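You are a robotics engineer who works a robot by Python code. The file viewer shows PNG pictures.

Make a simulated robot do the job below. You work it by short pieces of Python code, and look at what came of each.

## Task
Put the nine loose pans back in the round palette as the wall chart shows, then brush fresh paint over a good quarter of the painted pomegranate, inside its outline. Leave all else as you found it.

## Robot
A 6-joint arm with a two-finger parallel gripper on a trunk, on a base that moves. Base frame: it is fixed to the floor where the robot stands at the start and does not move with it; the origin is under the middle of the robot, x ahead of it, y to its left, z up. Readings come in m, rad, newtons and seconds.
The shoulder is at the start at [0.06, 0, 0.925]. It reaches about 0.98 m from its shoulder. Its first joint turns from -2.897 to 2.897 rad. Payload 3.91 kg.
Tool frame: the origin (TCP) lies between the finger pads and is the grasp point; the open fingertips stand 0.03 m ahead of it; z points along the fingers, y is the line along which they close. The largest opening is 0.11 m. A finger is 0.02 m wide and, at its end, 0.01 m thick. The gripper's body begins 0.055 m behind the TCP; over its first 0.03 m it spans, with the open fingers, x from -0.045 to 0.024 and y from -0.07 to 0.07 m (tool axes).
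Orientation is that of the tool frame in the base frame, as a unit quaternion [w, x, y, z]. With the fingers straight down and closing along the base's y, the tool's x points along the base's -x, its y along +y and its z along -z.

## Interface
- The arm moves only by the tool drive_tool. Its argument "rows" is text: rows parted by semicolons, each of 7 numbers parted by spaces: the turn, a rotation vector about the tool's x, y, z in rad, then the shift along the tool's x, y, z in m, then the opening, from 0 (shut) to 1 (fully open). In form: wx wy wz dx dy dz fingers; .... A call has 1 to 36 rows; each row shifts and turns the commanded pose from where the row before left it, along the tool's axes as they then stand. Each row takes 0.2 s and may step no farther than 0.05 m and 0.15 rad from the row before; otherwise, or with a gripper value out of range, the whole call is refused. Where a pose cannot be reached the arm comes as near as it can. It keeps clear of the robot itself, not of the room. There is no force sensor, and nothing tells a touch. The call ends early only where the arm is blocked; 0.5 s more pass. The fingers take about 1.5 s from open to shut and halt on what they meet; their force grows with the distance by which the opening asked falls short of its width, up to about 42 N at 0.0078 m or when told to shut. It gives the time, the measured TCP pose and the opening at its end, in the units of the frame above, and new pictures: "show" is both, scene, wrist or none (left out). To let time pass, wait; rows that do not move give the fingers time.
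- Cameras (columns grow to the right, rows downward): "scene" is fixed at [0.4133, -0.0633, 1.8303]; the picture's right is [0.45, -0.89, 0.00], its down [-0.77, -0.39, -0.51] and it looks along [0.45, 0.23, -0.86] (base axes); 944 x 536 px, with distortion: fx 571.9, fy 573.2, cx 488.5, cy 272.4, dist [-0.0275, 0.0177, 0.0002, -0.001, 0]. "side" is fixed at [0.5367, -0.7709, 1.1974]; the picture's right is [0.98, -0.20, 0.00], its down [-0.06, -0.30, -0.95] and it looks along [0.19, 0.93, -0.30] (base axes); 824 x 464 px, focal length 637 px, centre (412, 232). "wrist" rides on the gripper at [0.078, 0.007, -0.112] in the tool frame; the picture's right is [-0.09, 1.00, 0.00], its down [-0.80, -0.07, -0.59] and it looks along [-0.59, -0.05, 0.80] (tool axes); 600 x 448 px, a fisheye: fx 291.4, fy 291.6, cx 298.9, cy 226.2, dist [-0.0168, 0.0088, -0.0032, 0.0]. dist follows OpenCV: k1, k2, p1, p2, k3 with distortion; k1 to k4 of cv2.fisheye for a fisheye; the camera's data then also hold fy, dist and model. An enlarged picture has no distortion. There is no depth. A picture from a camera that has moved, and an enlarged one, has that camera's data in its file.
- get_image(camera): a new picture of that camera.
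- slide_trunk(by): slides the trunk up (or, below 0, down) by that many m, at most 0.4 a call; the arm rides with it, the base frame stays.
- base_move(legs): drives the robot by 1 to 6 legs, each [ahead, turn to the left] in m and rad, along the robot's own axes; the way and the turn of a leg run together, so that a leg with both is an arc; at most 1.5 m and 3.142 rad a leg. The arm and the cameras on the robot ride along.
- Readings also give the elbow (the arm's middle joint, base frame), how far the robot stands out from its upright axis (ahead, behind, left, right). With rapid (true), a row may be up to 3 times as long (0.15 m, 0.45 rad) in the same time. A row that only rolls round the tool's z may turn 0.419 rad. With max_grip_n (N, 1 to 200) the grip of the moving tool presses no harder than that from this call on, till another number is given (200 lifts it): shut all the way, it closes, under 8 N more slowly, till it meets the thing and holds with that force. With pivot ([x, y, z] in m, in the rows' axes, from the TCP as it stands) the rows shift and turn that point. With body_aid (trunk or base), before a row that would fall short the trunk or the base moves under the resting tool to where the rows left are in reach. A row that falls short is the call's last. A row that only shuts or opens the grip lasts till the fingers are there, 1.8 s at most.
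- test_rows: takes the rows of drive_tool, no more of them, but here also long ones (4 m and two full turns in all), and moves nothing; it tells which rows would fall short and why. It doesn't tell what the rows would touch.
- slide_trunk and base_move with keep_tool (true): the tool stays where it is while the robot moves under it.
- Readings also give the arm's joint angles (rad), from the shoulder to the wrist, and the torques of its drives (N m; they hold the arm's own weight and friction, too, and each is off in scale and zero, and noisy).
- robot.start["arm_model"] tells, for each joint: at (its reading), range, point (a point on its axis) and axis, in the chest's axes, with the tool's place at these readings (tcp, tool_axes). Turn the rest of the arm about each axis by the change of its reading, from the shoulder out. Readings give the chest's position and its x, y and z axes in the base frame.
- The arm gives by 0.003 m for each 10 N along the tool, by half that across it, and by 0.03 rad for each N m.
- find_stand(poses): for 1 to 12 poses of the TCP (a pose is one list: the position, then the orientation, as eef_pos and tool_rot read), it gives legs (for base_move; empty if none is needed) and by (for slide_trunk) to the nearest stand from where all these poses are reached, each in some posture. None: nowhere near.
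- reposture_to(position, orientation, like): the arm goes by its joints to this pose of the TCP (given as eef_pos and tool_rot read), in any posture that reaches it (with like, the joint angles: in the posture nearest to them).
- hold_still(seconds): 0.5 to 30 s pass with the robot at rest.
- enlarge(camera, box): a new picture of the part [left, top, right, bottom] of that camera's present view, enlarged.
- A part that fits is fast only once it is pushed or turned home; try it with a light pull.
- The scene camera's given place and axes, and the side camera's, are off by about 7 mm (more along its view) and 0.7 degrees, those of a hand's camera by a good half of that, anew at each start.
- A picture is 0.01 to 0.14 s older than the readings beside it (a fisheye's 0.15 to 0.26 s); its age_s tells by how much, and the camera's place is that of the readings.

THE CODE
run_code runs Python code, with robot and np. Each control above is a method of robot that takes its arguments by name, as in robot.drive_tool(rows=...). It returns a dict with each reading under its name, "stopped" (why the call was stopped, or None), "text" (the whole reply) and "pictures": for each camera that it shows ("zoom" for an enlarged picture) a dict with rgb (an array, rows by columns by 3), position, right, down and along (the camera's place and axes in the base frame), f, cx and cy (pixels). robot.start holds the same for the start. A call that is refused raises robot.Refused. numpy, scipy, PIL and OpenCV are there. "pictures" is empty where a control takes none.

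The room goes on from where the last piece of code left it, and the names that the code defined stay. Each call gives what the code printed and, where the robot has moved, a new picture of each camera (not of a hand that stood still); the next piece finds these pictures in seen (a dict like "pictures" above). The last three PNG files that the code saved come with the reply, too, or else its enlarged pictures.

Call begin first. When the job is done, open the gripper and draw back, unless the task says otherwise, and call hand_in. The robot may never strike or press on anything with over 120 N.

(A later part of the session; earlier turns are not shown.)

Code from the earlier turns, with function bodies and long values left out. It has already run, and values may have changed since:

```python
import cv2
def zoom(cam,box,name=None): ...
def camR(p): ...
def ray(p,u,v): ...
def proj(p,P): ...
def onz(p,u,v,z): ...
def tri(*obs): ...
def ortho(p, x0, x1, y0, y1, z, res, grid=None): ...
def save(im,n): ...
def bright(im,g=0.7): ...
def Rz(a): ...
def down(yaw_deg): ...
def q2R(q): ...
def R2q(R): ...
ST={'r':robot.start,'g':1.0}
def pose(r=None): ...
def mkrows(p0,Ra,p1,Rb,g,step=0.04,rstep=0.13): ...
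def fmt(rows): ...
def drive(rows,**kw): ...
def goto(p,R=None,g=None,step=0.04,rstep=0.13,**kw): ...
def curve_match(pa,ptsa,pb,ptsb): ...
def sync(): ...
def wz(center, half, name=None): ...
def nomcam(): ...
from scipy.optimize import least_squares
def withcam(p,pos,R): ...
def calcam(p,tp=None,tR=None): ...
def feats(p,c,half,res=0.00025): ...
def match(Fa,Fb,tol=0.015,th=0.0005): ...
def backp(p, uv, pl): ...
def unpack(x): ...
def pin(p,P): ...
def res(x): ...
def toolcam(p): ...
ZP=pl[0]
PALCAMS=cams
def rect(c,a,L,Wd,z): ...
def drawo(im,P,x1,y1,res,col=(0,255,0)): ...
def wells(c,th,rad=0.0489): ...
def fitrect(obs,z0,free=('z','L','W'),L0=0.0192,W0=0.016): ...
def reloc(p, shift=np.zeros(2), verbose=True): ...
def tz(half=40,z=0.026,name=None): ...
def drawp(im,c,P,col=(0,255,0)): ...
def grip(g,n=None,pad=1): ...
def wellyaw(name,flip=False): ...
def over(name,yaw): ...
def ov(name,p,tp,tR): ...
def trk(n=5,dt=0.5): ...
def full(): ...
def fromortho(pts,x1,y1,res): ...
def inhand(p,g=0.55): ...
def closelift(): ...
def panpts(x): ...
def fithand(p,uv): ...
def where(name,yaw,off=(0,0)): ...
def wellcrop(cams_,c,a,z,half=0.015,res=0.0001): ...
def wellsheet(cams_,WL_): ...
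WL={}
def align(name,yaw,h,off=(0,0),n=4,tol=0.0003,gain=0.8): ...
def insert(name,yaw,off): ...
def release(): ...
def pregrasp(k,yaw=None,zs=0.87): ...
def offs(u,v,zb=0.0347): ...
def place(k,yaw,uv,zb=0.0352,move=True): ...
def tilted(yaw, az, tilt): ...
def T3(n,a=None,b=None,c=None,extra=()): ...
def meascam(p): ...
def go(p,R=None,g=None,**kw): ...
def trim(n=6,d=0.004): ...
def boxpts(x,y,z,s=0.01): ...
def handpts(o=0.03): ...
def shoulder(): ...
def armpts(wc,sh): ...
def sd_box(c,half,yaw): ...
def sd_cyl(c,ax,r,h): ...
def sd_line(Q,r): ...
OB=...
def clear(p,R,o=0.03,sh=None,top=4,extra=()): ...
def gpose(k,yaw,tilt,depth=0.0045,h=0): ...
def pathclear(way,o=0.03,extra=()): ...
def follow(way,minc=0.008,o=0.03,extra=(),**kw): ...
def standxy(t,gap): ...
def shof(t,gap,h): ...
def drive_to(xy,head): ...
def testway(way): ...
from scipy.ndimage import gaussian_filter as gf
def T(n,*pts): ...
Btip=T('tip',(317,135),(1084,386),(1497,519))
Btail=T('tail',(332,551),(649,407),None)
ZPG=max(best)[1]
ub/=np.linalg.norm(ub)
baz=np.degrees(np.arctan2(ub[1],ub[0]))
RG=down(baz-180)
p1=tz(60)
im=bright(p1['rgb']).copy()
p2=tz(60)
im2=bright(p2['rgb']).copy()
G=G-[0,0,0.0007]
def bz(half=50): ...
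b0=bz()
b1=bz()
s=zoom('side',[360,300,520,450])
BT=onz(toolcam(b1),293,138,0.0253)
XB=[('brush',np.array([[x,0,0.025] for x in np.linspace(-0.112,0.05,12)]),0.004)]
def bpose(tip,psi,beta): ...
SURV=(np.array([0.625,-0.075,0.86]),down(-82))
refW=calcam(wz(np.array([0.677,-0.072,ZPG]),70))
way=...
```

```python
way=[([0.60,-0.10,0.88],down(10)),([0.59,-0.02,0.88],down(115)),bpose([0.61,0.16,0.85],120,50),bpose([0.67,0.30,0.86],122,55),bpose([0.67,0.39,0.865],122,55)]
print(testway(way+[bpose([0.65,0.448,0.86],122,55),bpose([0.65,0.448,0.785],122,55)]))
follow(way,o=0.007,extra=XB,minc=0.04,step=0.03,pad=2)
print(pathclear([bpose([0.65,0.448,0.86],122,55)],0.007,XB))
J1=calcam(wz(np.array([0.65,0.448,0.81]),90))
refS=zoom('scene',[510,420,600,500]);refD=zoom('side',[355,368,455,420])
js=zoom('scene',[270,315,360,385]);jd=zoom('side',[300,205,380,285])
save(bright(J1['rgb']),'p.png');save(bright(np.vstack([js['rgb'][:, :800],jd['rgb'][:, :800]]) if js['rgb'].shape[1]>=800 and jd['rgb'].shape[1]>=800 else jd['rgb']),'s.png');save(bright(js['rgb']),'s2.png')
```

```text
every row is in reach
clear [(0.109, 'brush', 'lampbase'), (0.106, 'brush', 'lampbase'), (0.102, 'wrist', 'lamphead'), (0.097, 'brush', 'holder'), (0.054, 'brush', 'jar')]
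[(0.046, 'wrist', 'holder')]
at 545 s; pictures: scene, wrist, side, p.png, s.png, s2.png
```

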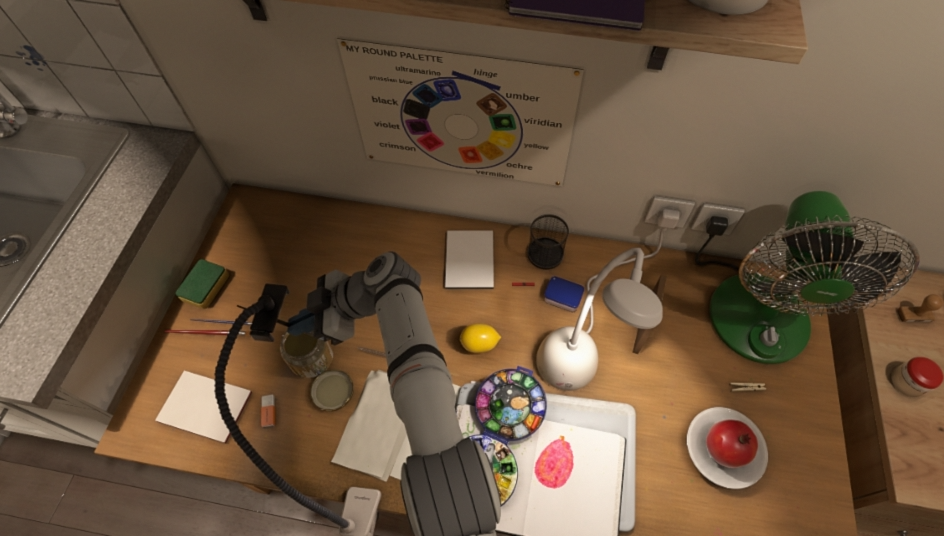

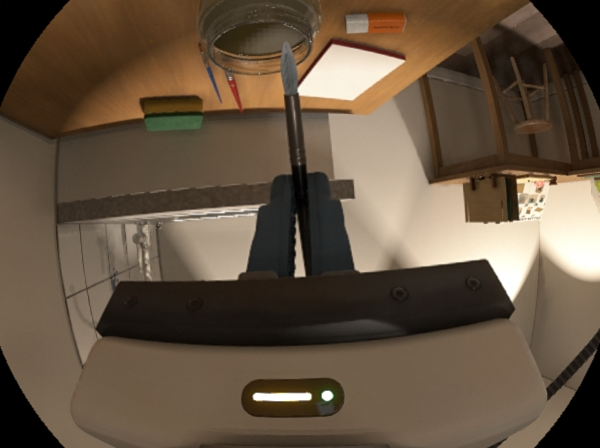

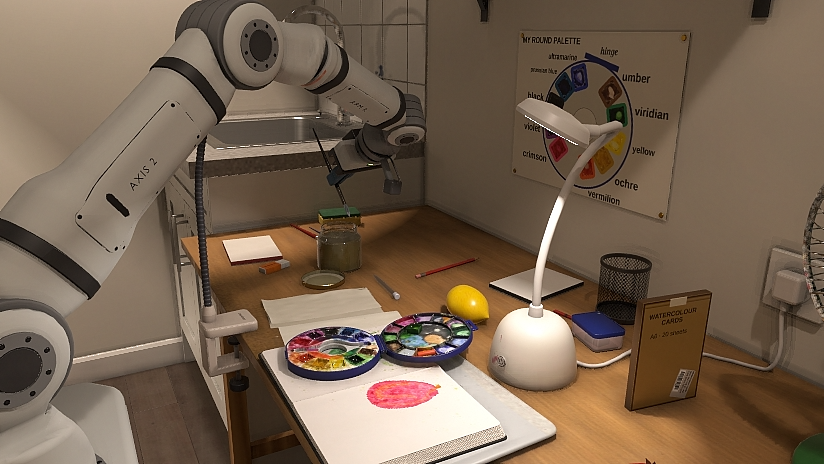

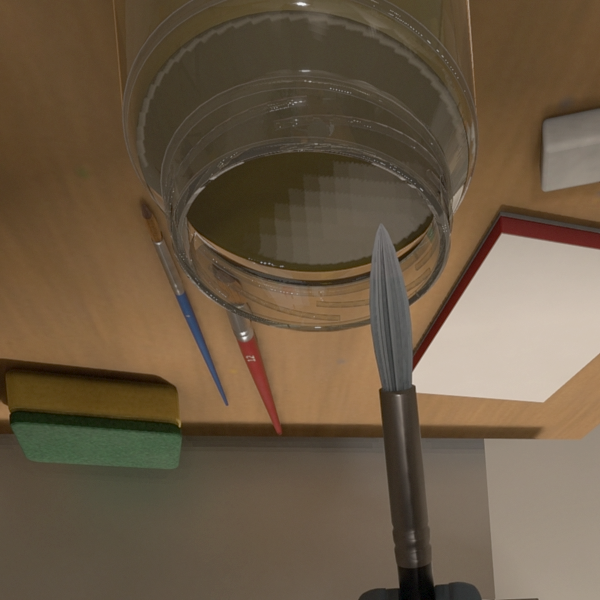

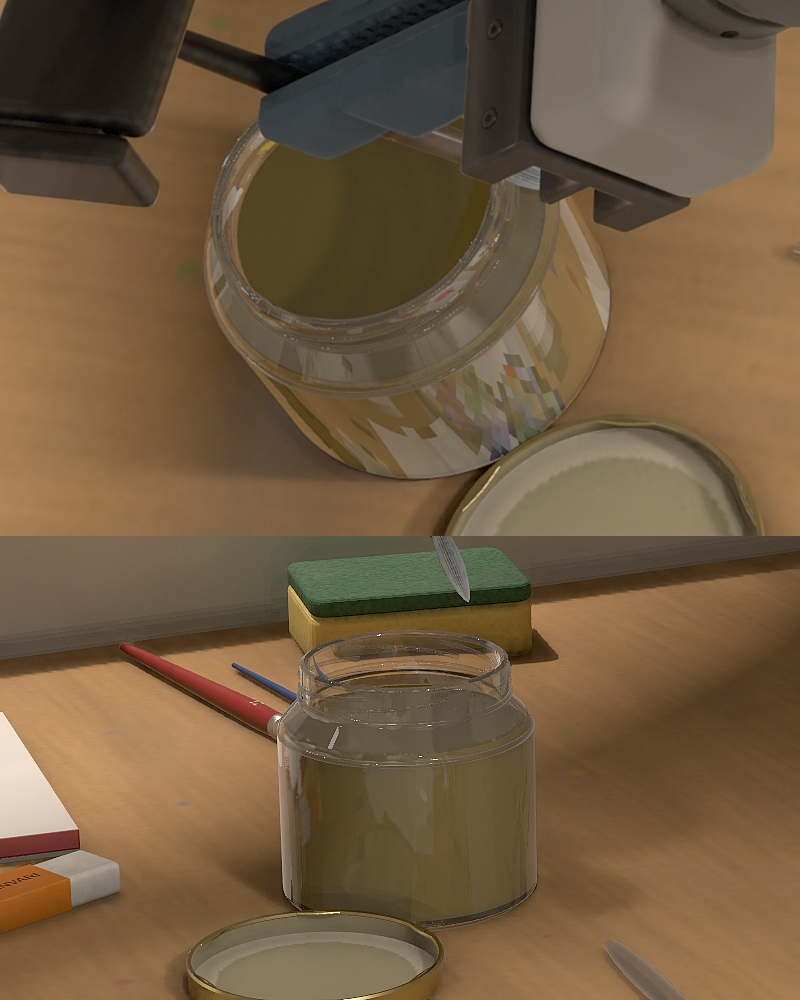

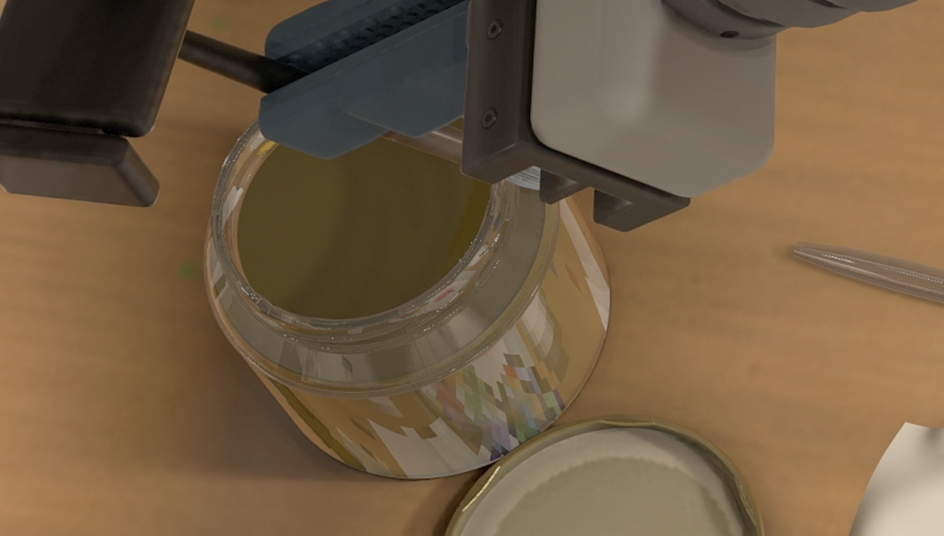

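```python
tipw=ST['cp']+ST['cR']@BT;bias=np.array([467,65])-proj(jd,tipw)[0];print(tipw,bias)
th=np.linspace(0,2*np.pi,720)
def circ(x): return np.c_[x[0]+x[3]*np.cos(th),x[1]+x[3]*np.sin(th),np.full(720,x[2])]
def fitcirc(obs,x0,fix=None):
    def f(x):
        out=[]
        for c,pts,b in obs:
            q=proj(c,circ(x))+b
            out+=[np.linalg.norm(q-np.array(p),axis=1).min() for p in pts]
        if fix is not None: out+=list((x[:2]-fix)*1e5)
        return np.array(out)
    s=least_squares(f,x0,x_scale=1e-3,diff_step=1e-4);return s.x,np.abs(s.fun).mean()
rim=fitcirc([(J1,[(177,228),(320,331),(452,240),(305,143),(215,300),(420,298)],0),(jd,[(299,128),(510,124),(405,96),(405,156)],bias)],[0.65,0.448,0.83,0.032]);print(rim)
wat=fitcirc([(J1,[(300,12),(138,150),(470,135),(200,42),(410,45),(310,271),(230,256)],0)],[0.65,0.448,0.805,0.039],rim[0][:2]);print(wat)
```

```text
[0.67  0.39  0.865] [-52.301   14.0053]
(array([0.6544, 0.4546, 0.8265, 0.0355]), np.float64(1.3757039352016593))
(array([0.6544, 0.4546, 0.8058, 0.0413]), np.float64(2.613230127623542))
at 545 s; pictures: none, as the robot has not moved
```

```python
JC=np.array([0.654,0.4535]);PSJ,BJ=122,55
uj=np.array([np.cos(np.radians(PSJ)),np.sin(np.radians(PSJ))])
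OB['jar']=sd_cyl([0.654,0.4535,0.783],[0,0,1],0.043,0.0435)
def jp(h,z): return bpose(np.r_[JC+uj*h,z],PSJ,BJ)
print(clear(*jp(-0.015,0.785),o=0.007))
follow([jp(-0.02,0.85),jp(-0.005,0.835)],o=0.007,extra=XB,step=0.015,pad=1)
go(*jp(-0.010,0.81),step=0.008,pad=2)
a1=bz(70)
go(*jp(-0.015,0.786),step=0.006,pad=3)
a2=bz(70);jd2=zoom('side',[300,185,380,285])
ST['r']=robot.hold_still(seconds=1.0)
go(*jp(-0.011,0.786),step=0.002);go(*jp(-0.017,0.786),step=0.002)
go(*jp(-0.005,0.835),step=0.008,pad=3)
a3=bz(70)
save(bright(np.hstack([a1['rgb'],a2['rgb'],a3['rgb']])),'p.png');save(bright(jd2['rgb']),'s.png')
```

```text
[(0.011, 'finger', 'jar'), (0.097, 'forearm', 'holder'), (0.1, 'finger', 'lid'), (0.105, 'elbow', 'goose')]
clear [(0.042, 'brush', 'jar'), (0.027, 'brush', 'jar')]
at 555 s; pictures: scene, wrist, side, p.png, s.png
```

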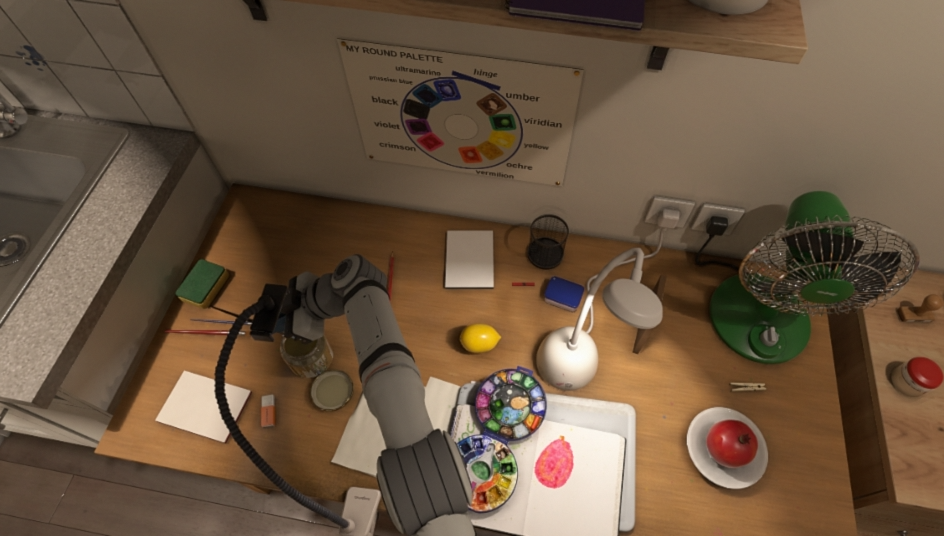

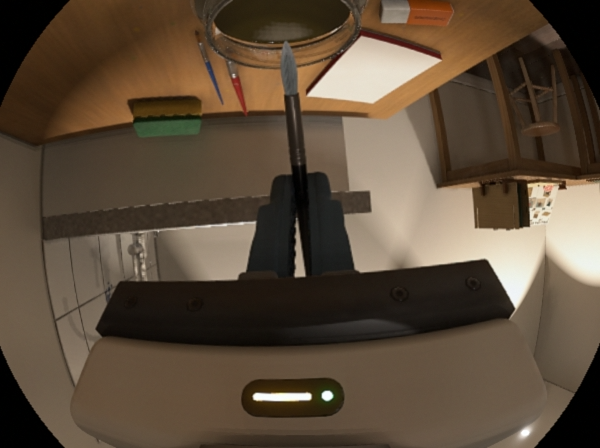

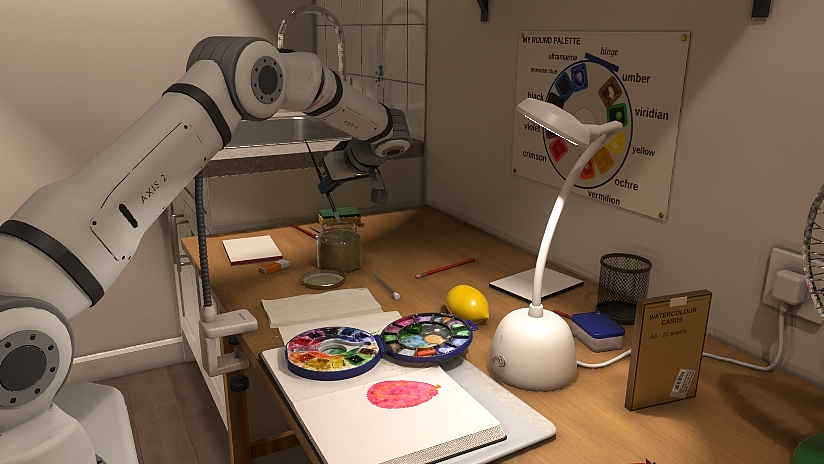

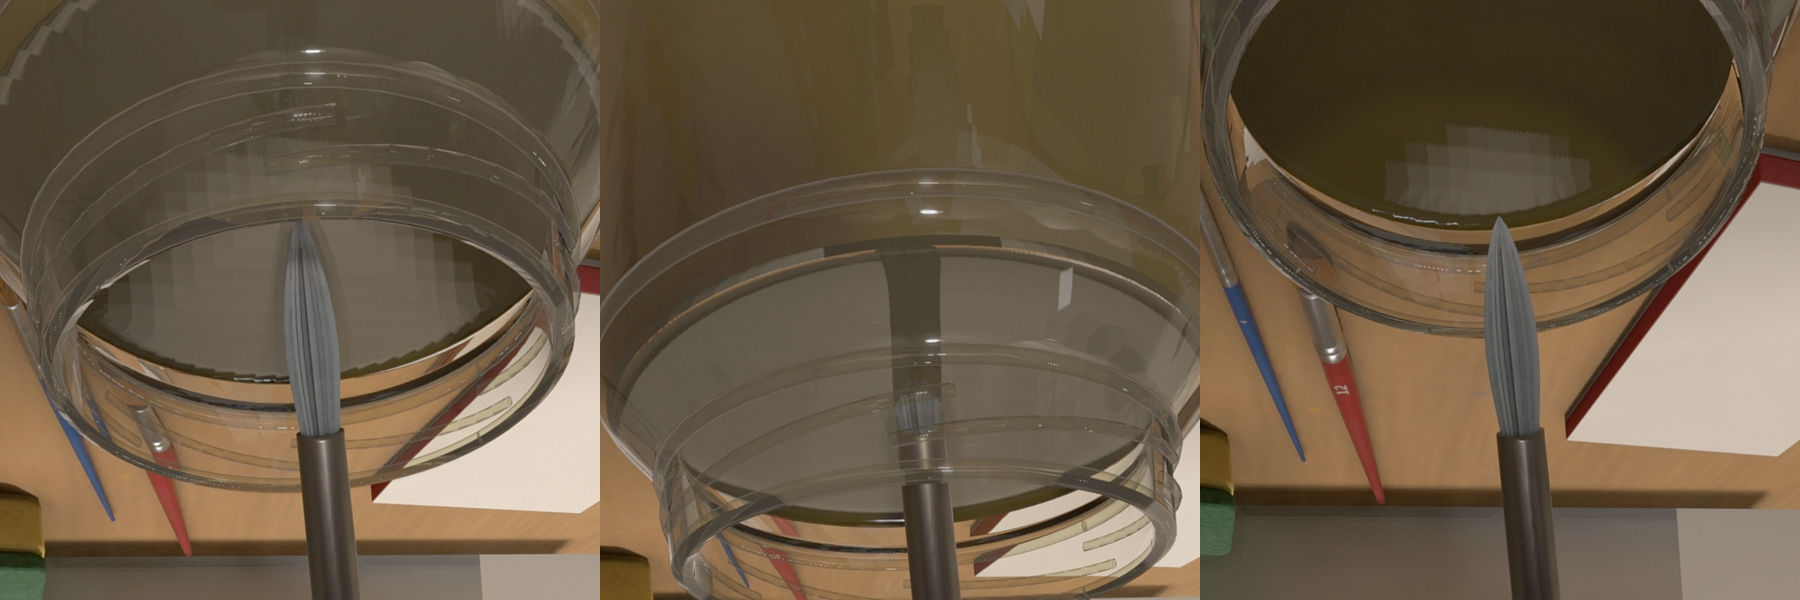

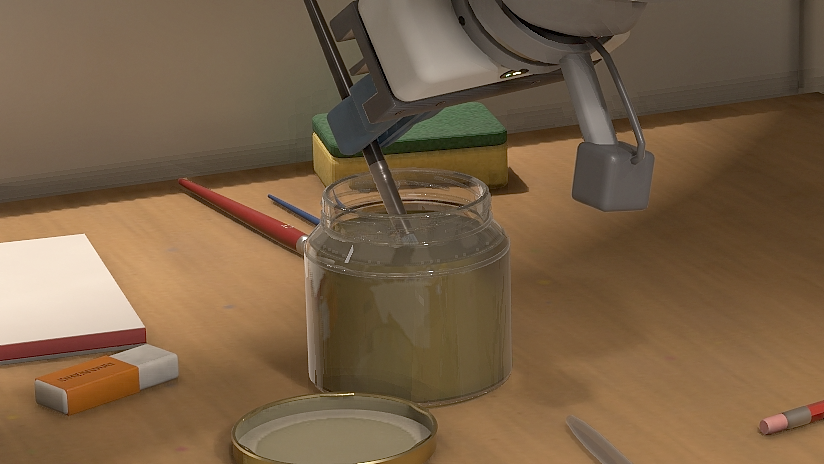

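```python
cc_,ca_=WL['crimson'];print(cc_,np.degrees(ca_))
sc=[]
for dz in np.arange(-0.008,0.0,0.0005):
    st=np.log(wellcrop(PALCAMS,cc_,ca_,ZP+dz,half=0.0045).clip(0)[...,1:].mean(-1)+10);st=gf(st,(0,2,2))-gf(st,(0,14,14))
    X=st.reshape(len(st),-1);X=(X-X.mean(1,keepdims=True))/X.std(1,keepdims=True);sc.append((round((X.mean(0)**2).mean(),2),round(dz,4)))
print(sc)
PSC,BC=140,58
way=[jp(-0.02,0.85),bpose([0.67,0.39,0.86],122,55),bpose([0.65,0.28,0.85],125,55),bpose([0.59,0.13,0.82],PSC,BC),bpose(np.r_[cc_,0.80],PSC,BC)]
print(testway(way+[bpose(np.r_[cc_,0.768],PSC,BC)]),clear(*bpose(np.r_[cc_,0.768],PSC,BC),o=0.007,extra=XB))
follow(way,o=0.007,extra=XB,step=0.025,minc=0.02)
go(*bpose(np.r_[cc_,0.779],PSC,BC),step=0.006,pad=3)
def tipv(half=60):
    p=bz(half);return p
def draww(p,name='crimson'):
    im=bright(p['rgb']).copy();drawp(im,calcam(p),rect(*WL[name],0.0209,0.0181,ZP));return im
a1=tipv();s=zoom('side',[275,315,345,365])
save(draww(a1),'p.png');save(bright(s['rgb']),'s.png')
```

```text
[0.5607 0.0691] 148.02715940544286
[(np.float64(0.39), np.float64(-0.008)), (np.float64(0.46), np.float64(-0.0075)), (np.float64(0.53), np.float64(-0.007)), (np.float64(0.59), np.float64(-0.0065)), (np.float64(0.65), np.float64(-0.006)), (np.float64(0.68), np.float64(-0.0055)), (np.float64(0.69), np.float64(-0.005)), (np.float64(0.66), np.float64(-0.0045)), (np.float64(0.62), np.float64(-0.004)), (np.float64(0.58), np.float64(-0.0035)), (np.float64(0.53), np.float64(-0.003)), (np.float64(0.49), np.float64(-0.0025)), (np.float64(0.44), np.float64(-0.002)), (np.float64(0.4), np.float64(-0.0015)), (np.float64(0.35), np.float64(-0.001)), (np.float64(0.31), np.float64(-0.0005))]
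every row is in reach [(0.058, 'brush', 'goose'), (0.105, 'finger', 'clamp'), (0.112, 'wrist', 'lampbase'), (0.124, 'forearm', 'lamphead')]
clear [(0.027, 'brush', 'jar'), (0.042, 'brush', 'jar'), (0.053, 'brush', 'jar'), (0.076, 'brush', 'goose'), (0.068, 'brush', 'goose')]
at 562 s; pictures: scene, wrist, side, p.png, s.png
```

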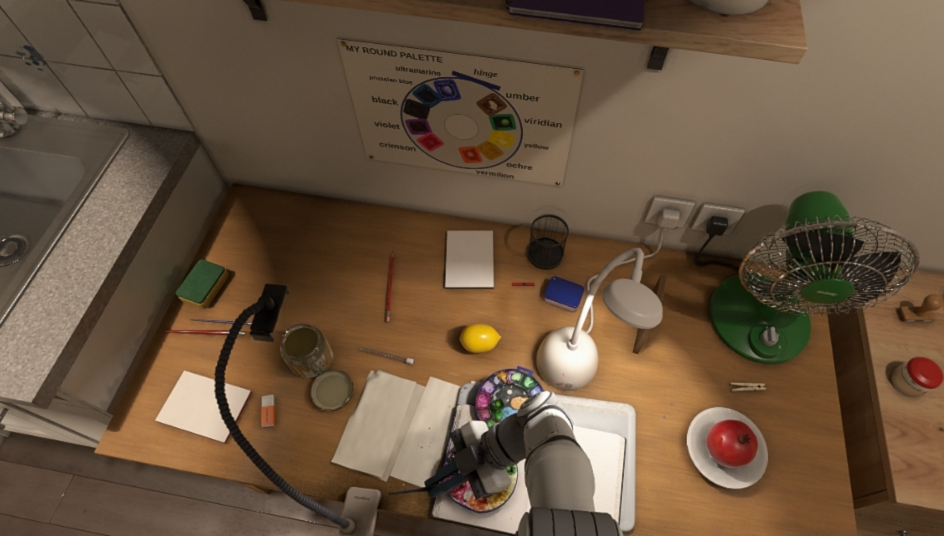

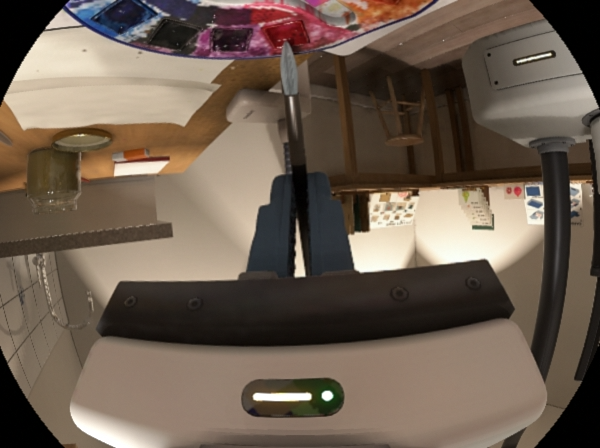

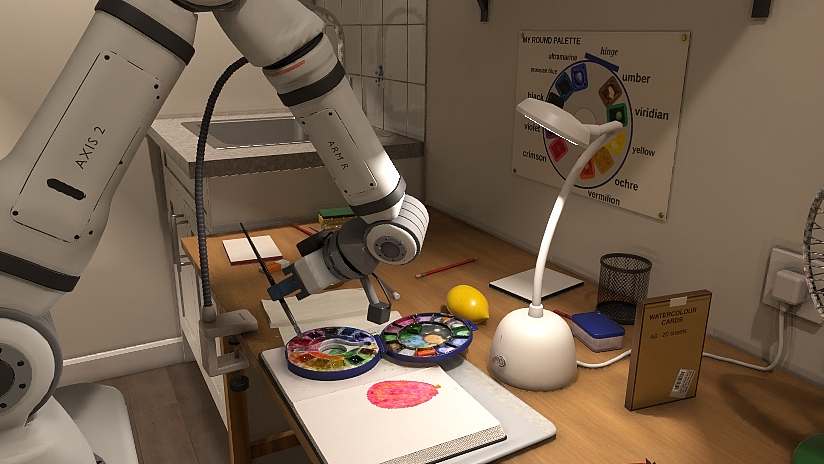

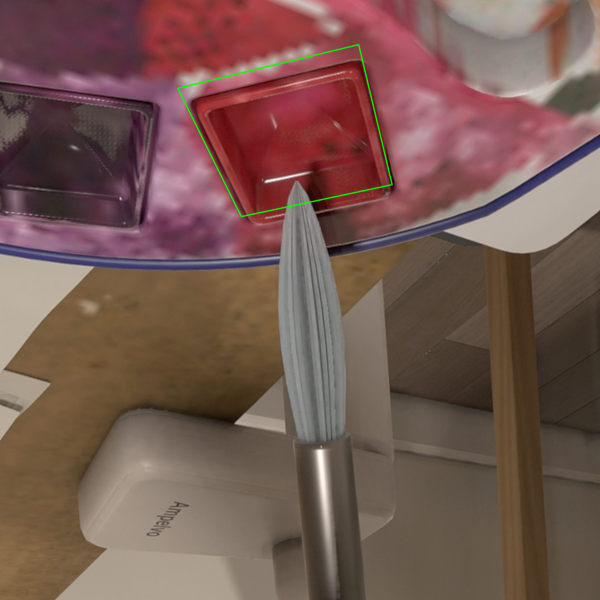

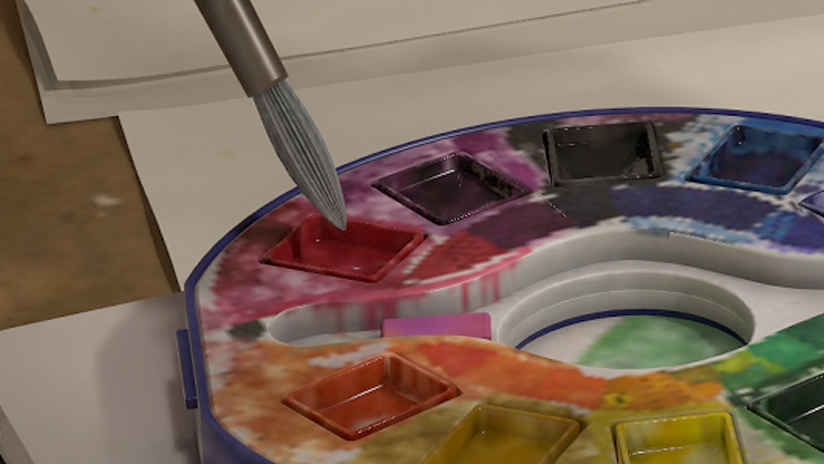

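```python
uc=np.array([np.cos(np.radians(PSC)),np.sin(np.radians(PSC))]);vc=np.array([-uc[1],uc[0]])
def cp_(h,v,z): return bpose(np.r_[cc_+uc*h+vc*v,z],PSC,BC)
A1=[];S1=[]
for z in (0.7745,0.772,0.770):
    e=go(*cp_(-0.001,0.0005,z),step=0.002,pad=3);print(z,e,ST['r']['joint torques'])
    A1.append(draww(tipv()));S1.append(bright(zoom('side',[280,318,325,352])['rgb']))
save(np.hstack(A1),'p.png');save(np.hstack([s[:,100:700] for s in S1]),'s.png')
```

```text
0.7745 [-2.5 -1.8 -3.1 -3.3 -5.8  5.6] [-0.41, -17.65, 0.47, -4.12, 0.48, 0.82, -0.06]
0.772 [-2.  -0.  -1.6 -2.5 -6.1  3. ] [0.06, -17.51, 0.11, -3.85, 0.43, 0.79, 0.0]
0.77 [-1.2 -0.4  0.3 -2.5 -6.1  3. ] [-0.21, -16.54, 0.44, -3.28, 0.14, 0.16, -0.1]
at 566 s; pictures: scene, wrist, side, p.png, s.png
```

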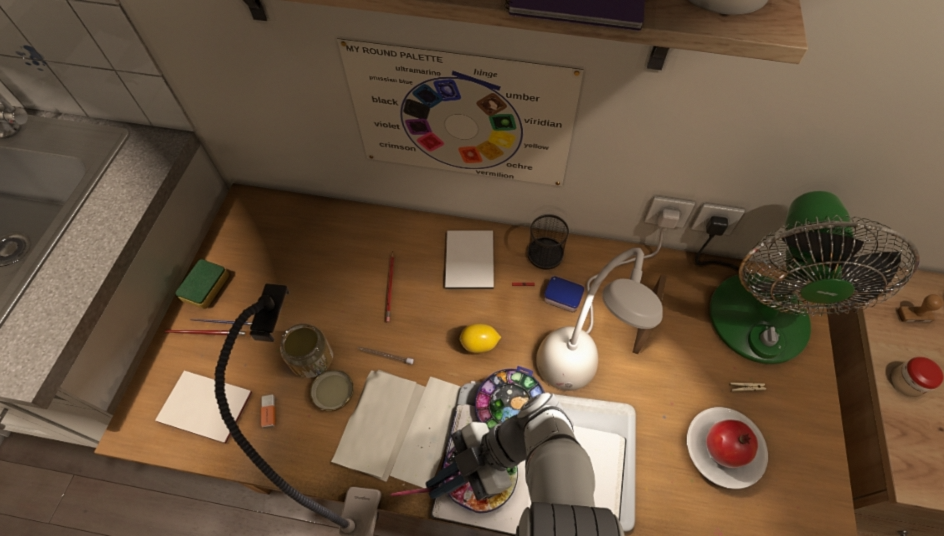

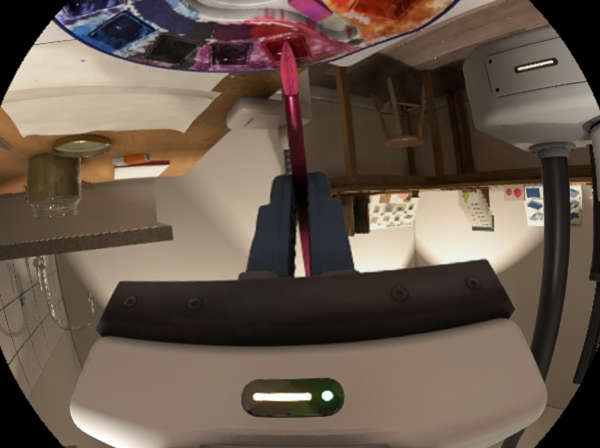

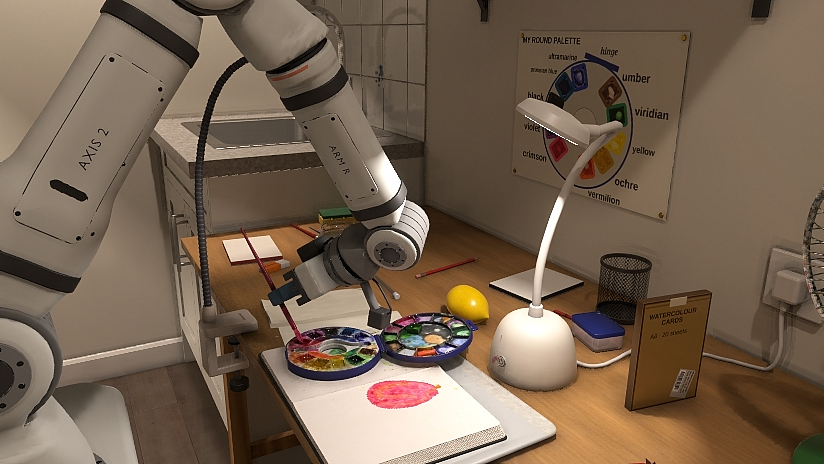

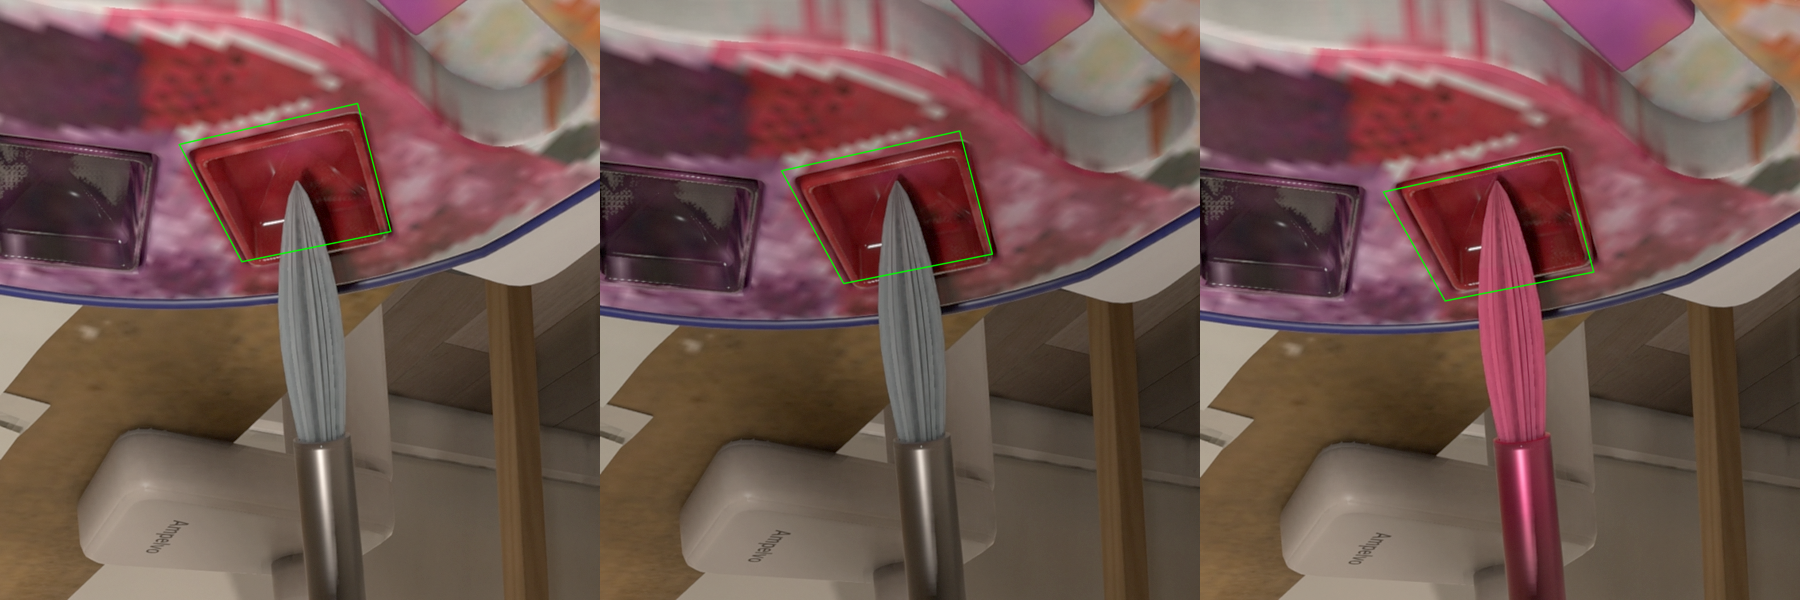

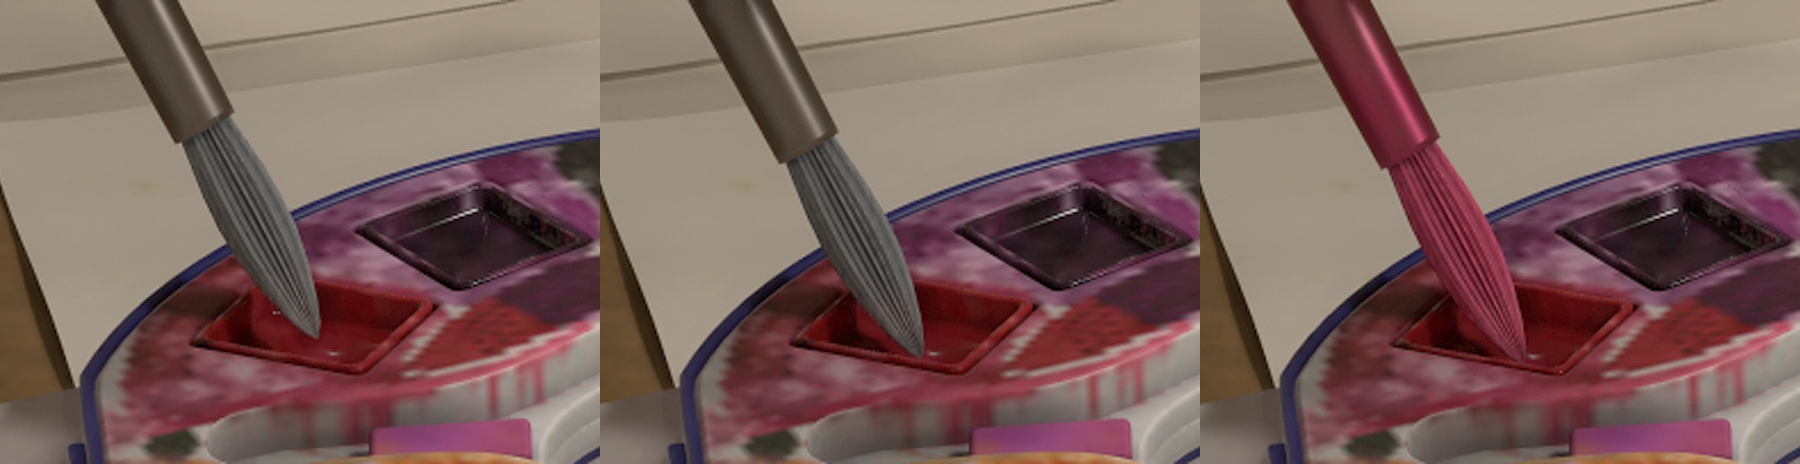

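```python
go(*cp_(-0.001,0.0005,0.771),step=0.002)
for h,v in [(0.001,0.0005),(0.001,0.002),(0.001,-0.001),(0.0,0.002),(0.0,-0.001),(0.001,0.0005)]:
    go(*cp_(h,v,0.771),step=0.002);print(ST['r']['joint torques'][4:6],end=' ')
go(*cp_(0,0.0005,0.780),step=0.003);go(*cp_(0,0,0.81),step=0.015,pad=1)
PSP,BP=130,58
up=np.array([np.cos(np.radians(PSP)),np.sin(np.radians(PSP))]);vp=np.array([-up[1],up[0]])
PM=np.array([0.675,-0.072])
def pp(h,v,z): return bpose(np.r_[PM+up*h+vp*v,z],PSP,BP)
print([clear(*pp(h,v,0.76),o=0.007,top=1) for h,v in [(-.03,0),(.03,0),(0,-.035),(0,.035)]])
follow([pp(-0.012,0,0.81),pp(-0.012,0,0.772)],o=0.007,extra=XB,step=0.02,minc=0.02,pad=2)
for z in np.arange(0.766,0.7585,-0.001):
    e=go(*pp(-0.012,0,z),step=0.002,pad=2);tq=ST['r']['joint torques'];print(round(z,4),e,tq)
    if z>0.7655: t0=np.array(tq)
    elif np.linalg.norm(np.array(tq)[4:6]-t0[4:6])>0.25: break
a1=tipv(70);save(bright(a1['rgb']),'p.png');save(bright(zoom('side',[365,360,445,420])['rgb']),'s.png')
```

```text
[0.44, 0.69] [0.4, 0.65] [0.45, 0.6] [0.35, 0.67] [0.32, 0.17] [0.36, 0.44] [[(0.042, 'rack', 'lampbase')], [(0.059, 'rack', 'lampbase')], [(0.023, 'rack', 'lampbase')], [(0.08, 'rack', 'lampbase')]]
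clear [(0.058, 'wrist', 'lamphead'), (0.051, 'rack', 'lampbase')]
0.766 [-0.  -0.6 -2.  -0.8 -1.8  4.2] [-0.09, -20.71, 0.51, -4.36, 0.48, 0.79, -0.09]
0.765 [-0.  -0.6 -0.9 -0.8 -1.8  4.2] [-0.09, -20.2, 0.39, -4.5, 0.47, 0.83, -0.07]
0.764 [-0.3 -1.1 -2.  -0.8 -1.8  4.2] [-0.23, -21.01, 0.93, -4.5, 0.43, 0.88, 0.01]
0.763 [ 0.1 -1.  -0.9 -1.7 -1.4  2.6] [-0.4, -20.67, 0.7, -4.21, 0.46, 0.81, -0.09]
0.762 [-0.  -0.6 -0.6 -0.8 -1.8  4.2] [-0.29, -20.3, 0.17, -3.83, 0.4, 0.39, -0.2]
at 580 s; pictures: scene, wrist, side, p.png, s.png
```

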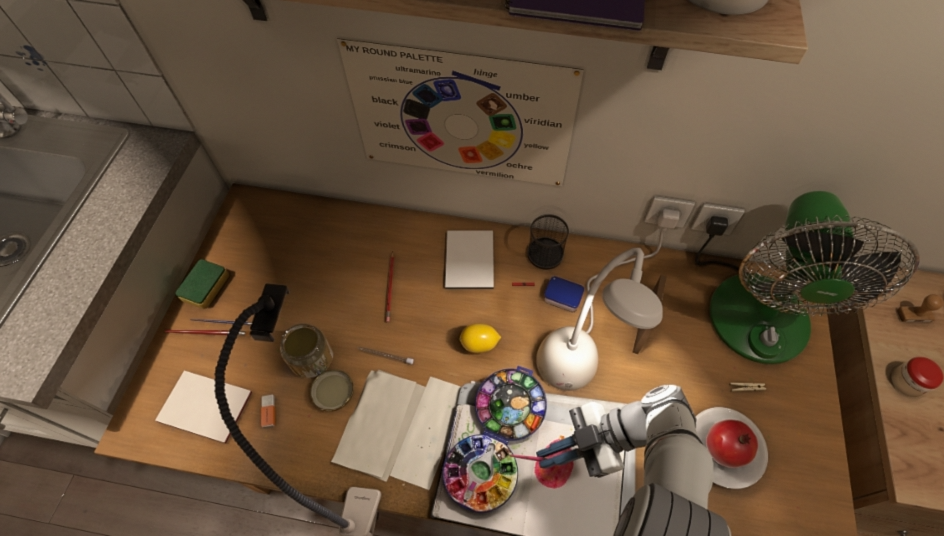

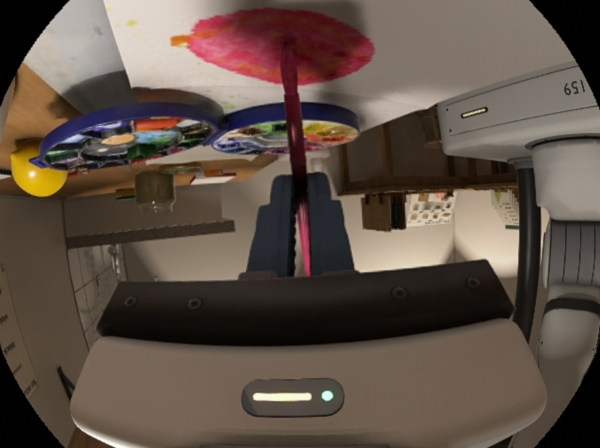

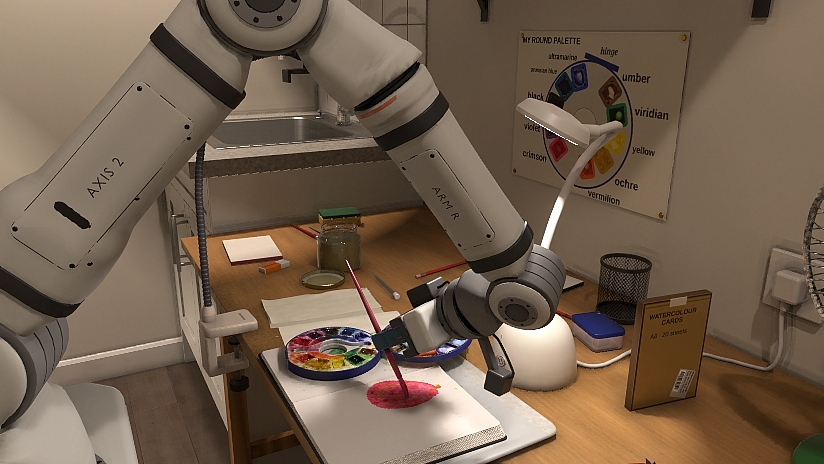

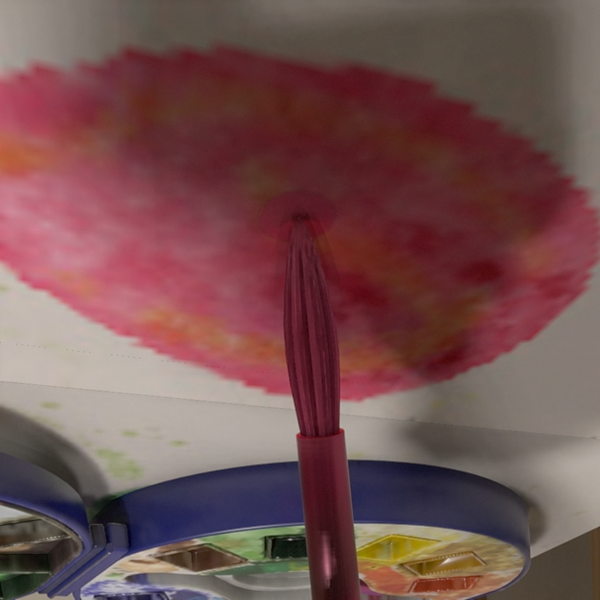

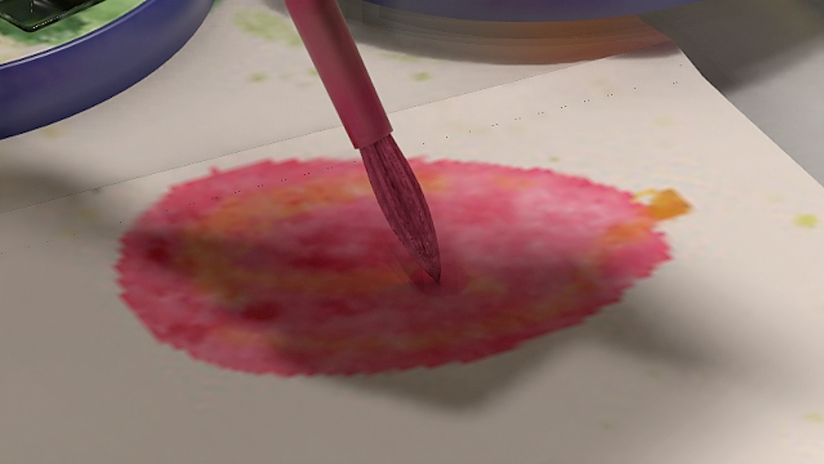

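```python
for h in np.linspace(-0.012,0.016,5)[1:]:
    e=go(*pp(h,0,0.762),step=0.0035);print(e,ST['r']['joint torques'][4:6])
go(*pp(0.016,0,0.772),step=0.005)
LOOK=bpose([0.64,-0.22,0.83],PSP,BP)
X0,X1,Y0,Y1,RES=0.62,0.74,-0.125,-0.02,0.0002
def look():
    follow([(ST['cp']+[0,0,0.03],ST['cR']),LOOK],o=0.007,extra=XB,step=0.03,minc=0.02,pad=2)
    return zoom('scene',[510,420,600,500]),zoom('side',[355,368,455,420])
nS,nD=look()
def cmp(a,b):
    A=a['rgb'].astype(float);B=b['rgb'].astype(float)
    d=gf(np.log(B+5)-np.log(A+5),(1.5,1.5,0));d-=np.median(d.reshape(-1,3),0)
    return np.hstack([A,B,np.clip(128+d*300,0,255)]).astype(np.uint8)
im=cmp(refS,nS);print(im.shape);save(cv2.resize(im,None,fx=0.65,fy=0.65),'d.png')
im=cmp(refD,nD);save(cv2.resize(im,None,fx=0.7,fy=0.7),'d2.png')
```

```text
[-1.3 -1.  -2.4 -2.4 -3.   2.2] [0.56, 0.85]
[-0.8 -0.1 -1.7  3.5 -0.8  2.1] [0.58, 0.83]
[-1.  -0.1  0.2  3.5 -0.8  2.1] [0.46, 0.79]
[-1.2 -0.3 -1.9  4.3  0.8  2.5] [0.56, 0.85]
clear [(0.06, 'rack', 'lampbase'), (0.068, 'wrist', 'lamphead')]
(536, 2832, 3)
at 587 s; pictures: scene, wrist, side, d.png, d2.png
```

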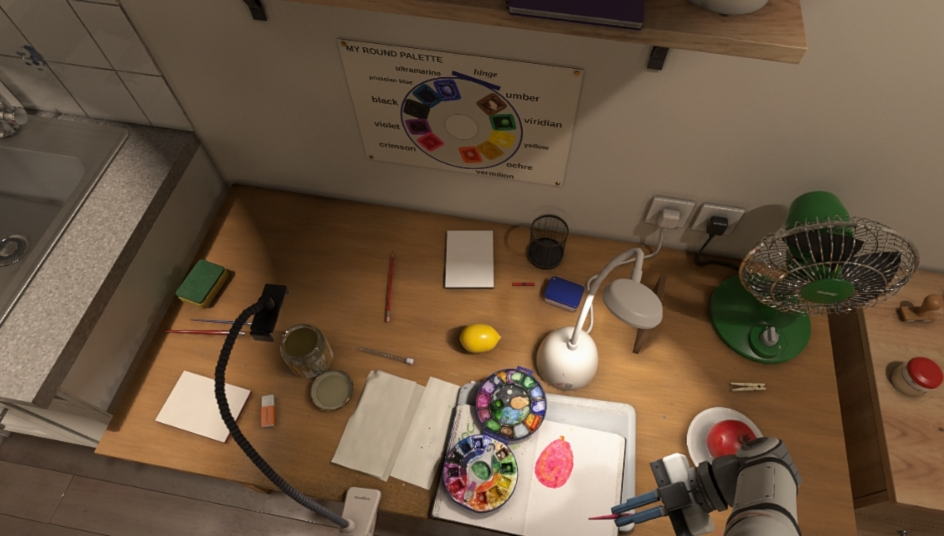

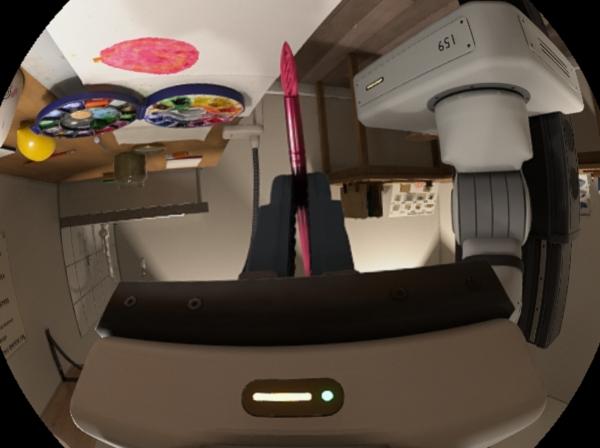

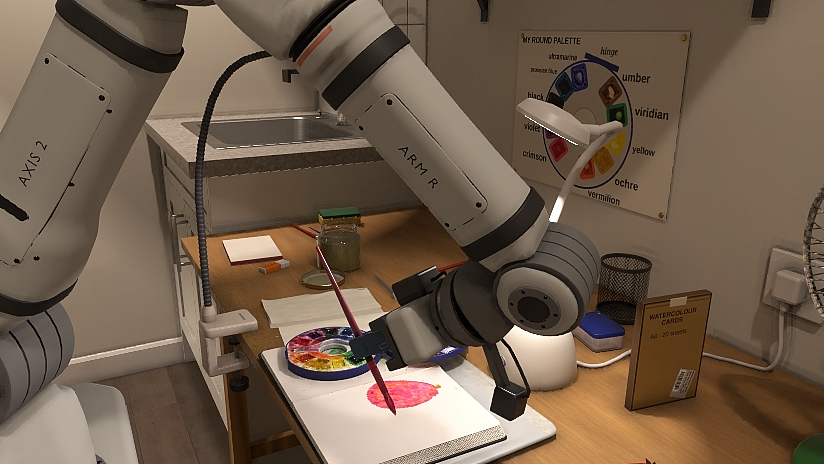

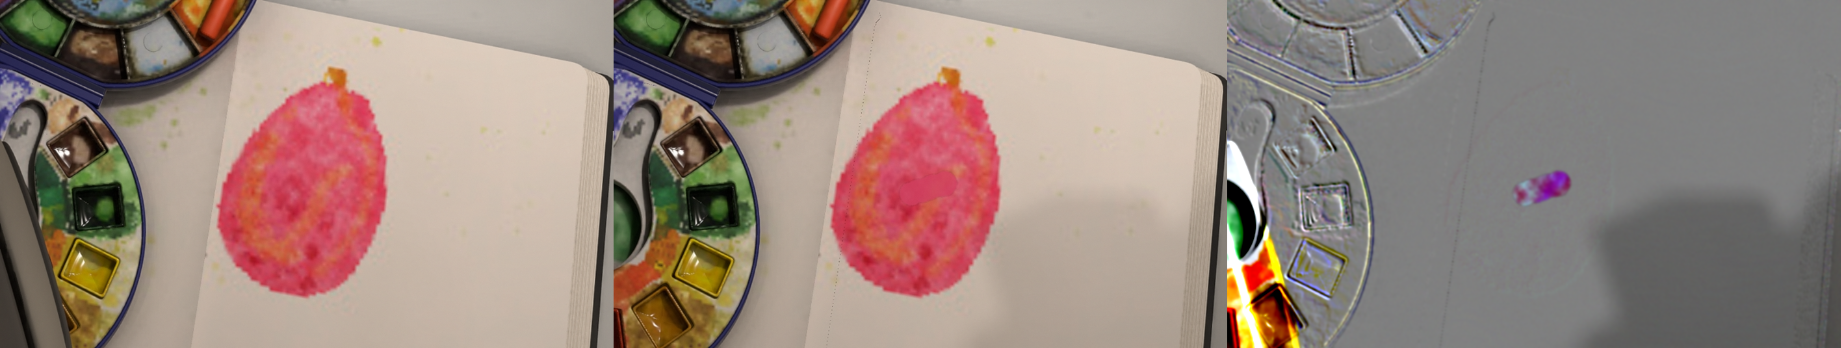

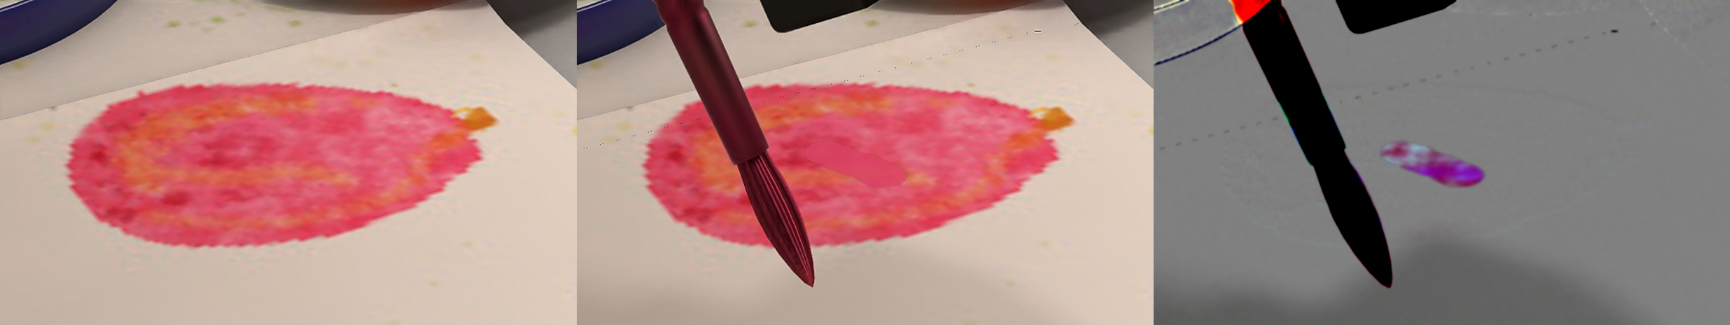

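```python
def pmask(im):
    f=im.astype(float);m=((f[...,0]-f[...,1])/(f[...,0]+10)>0.25).astype(np.uint8)
    m=cv2.morphologyEx(m,cv2.MORPH_OPEN,np.ones((3,3),np.uint8))
    n,lab,st,_=cv2.connectedComponentsWithStats(m);k=lab[int((X1-PM[0])/RES),int((Y1-PM[1])/RES)]
    from scipy.ndimage import binary_fill_holes
    return binary_fill_holes(lab==k)
oW=ortho(refW,X0,X1,Y0,Y1,ZPG,RES);mW=pmask(oW)
oS0=ortho(refS,X0,X1,Y0,Y1,ZPG,RES);mS=pmask(oS0)
warp=np.eye(2,3,dtype=np.float32);cw=np.argwhere(mW).mean(0);cs=np.argwhere(mS).mean(0);warp[:,2]=(cs-cw)[::-1]
_,warp=cv2.findTransformECC(gf(mW.astype(np.float32),3),gf(mS.astype(np.float32),3),warp,cv2.MOTION_AFFINE)
def oS(p): return cv2.warpAffine(ortho(p,X0,X1,Y0,Y1,ZPG,RES),warp,oW.shape[1::-1],flags=cv2.INTER_LINEAR|cv2.WARP_INVERSE_MAP,borderMode=cv2.BORDER_REPLICATE)
print('area cm2',mW.sum()*RES**2*1e4,'centre',X1-cw[0]*RES,Y1-cw[1]*RES,warp)
from scipy.ndimage import distance_transform_edt as edt
DIN=edt(mW)*RES
def inside(P): return DIN[int((X1-P[0])/RES),int((Y1-P[1])/RES)]
STROKES=[]
for v in np.arange(-0.018,0.0241,0.006):
    hs=[h for h in np.arange(-0.03,0.03,0.0005) if inside(PM+up*h+vp*v)>0.0155]
    if len(hs)>8: STROKES.append((round(v,4),round(min(hs),4),round(max(hs),4)))
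print(STROKES)
sim=np.zeros(mW.shape,np.uint8)
def px(P): return (int(round((Y1-P[1])/RES)),int(round((X1-P[0])/RES)))
for v,h0,h1 in STROKES: cv2.line(sim,px(PM+up*h0+vp*v),px(PM+up*h1+vp*v),1,int(0.009/RES))
print('planned share',sim.sum()/mW.sum())
im=oS(nS).copy()
for m_,col in ((mW,(0,0,0)),(sim,(0,255,0))): cv2.drawContours(im,cv2.findContours(m_.astype(np.uint8),0,1)[0],-1,col,1)
cv2.line(im,px(PM-up*0.012),px(PM+up*0.016),(0,0,255),1)
save(im,'o.png')
```

```text
area cm2 48.4612 centre 0.6767191600703243 -0.07202452271095228 [[ 0.9878  0.0044 -3.7383]
 [-0.0033  0.9831 48.917 ]]
[(np.float64(-0.018), np.float64(-0.022), np.float64(0.002)), (np.float64(-0.012), np.float64(-0.0225), np.float64(0.0105)), (np.float64(-0.006), np.float64(-0.021), np.float64(0.0165)), (np.float64(0.0), np.float64(-0.0195), np.float64(0.021)), (np.float64(0.006), np.float64(-0.017), np.float64(0.024)), (np.float64(0.012), np.float64(-0.012), np.float64(0.0235)), (np.float64(0.018), np.float64(-0.007), np.float64(0.02)), (np.float64(0.024), np.float64(0.001), np.float64(0.0115))]
planned share 0.4136752701129976
at 587 s; pictures: o.png
```

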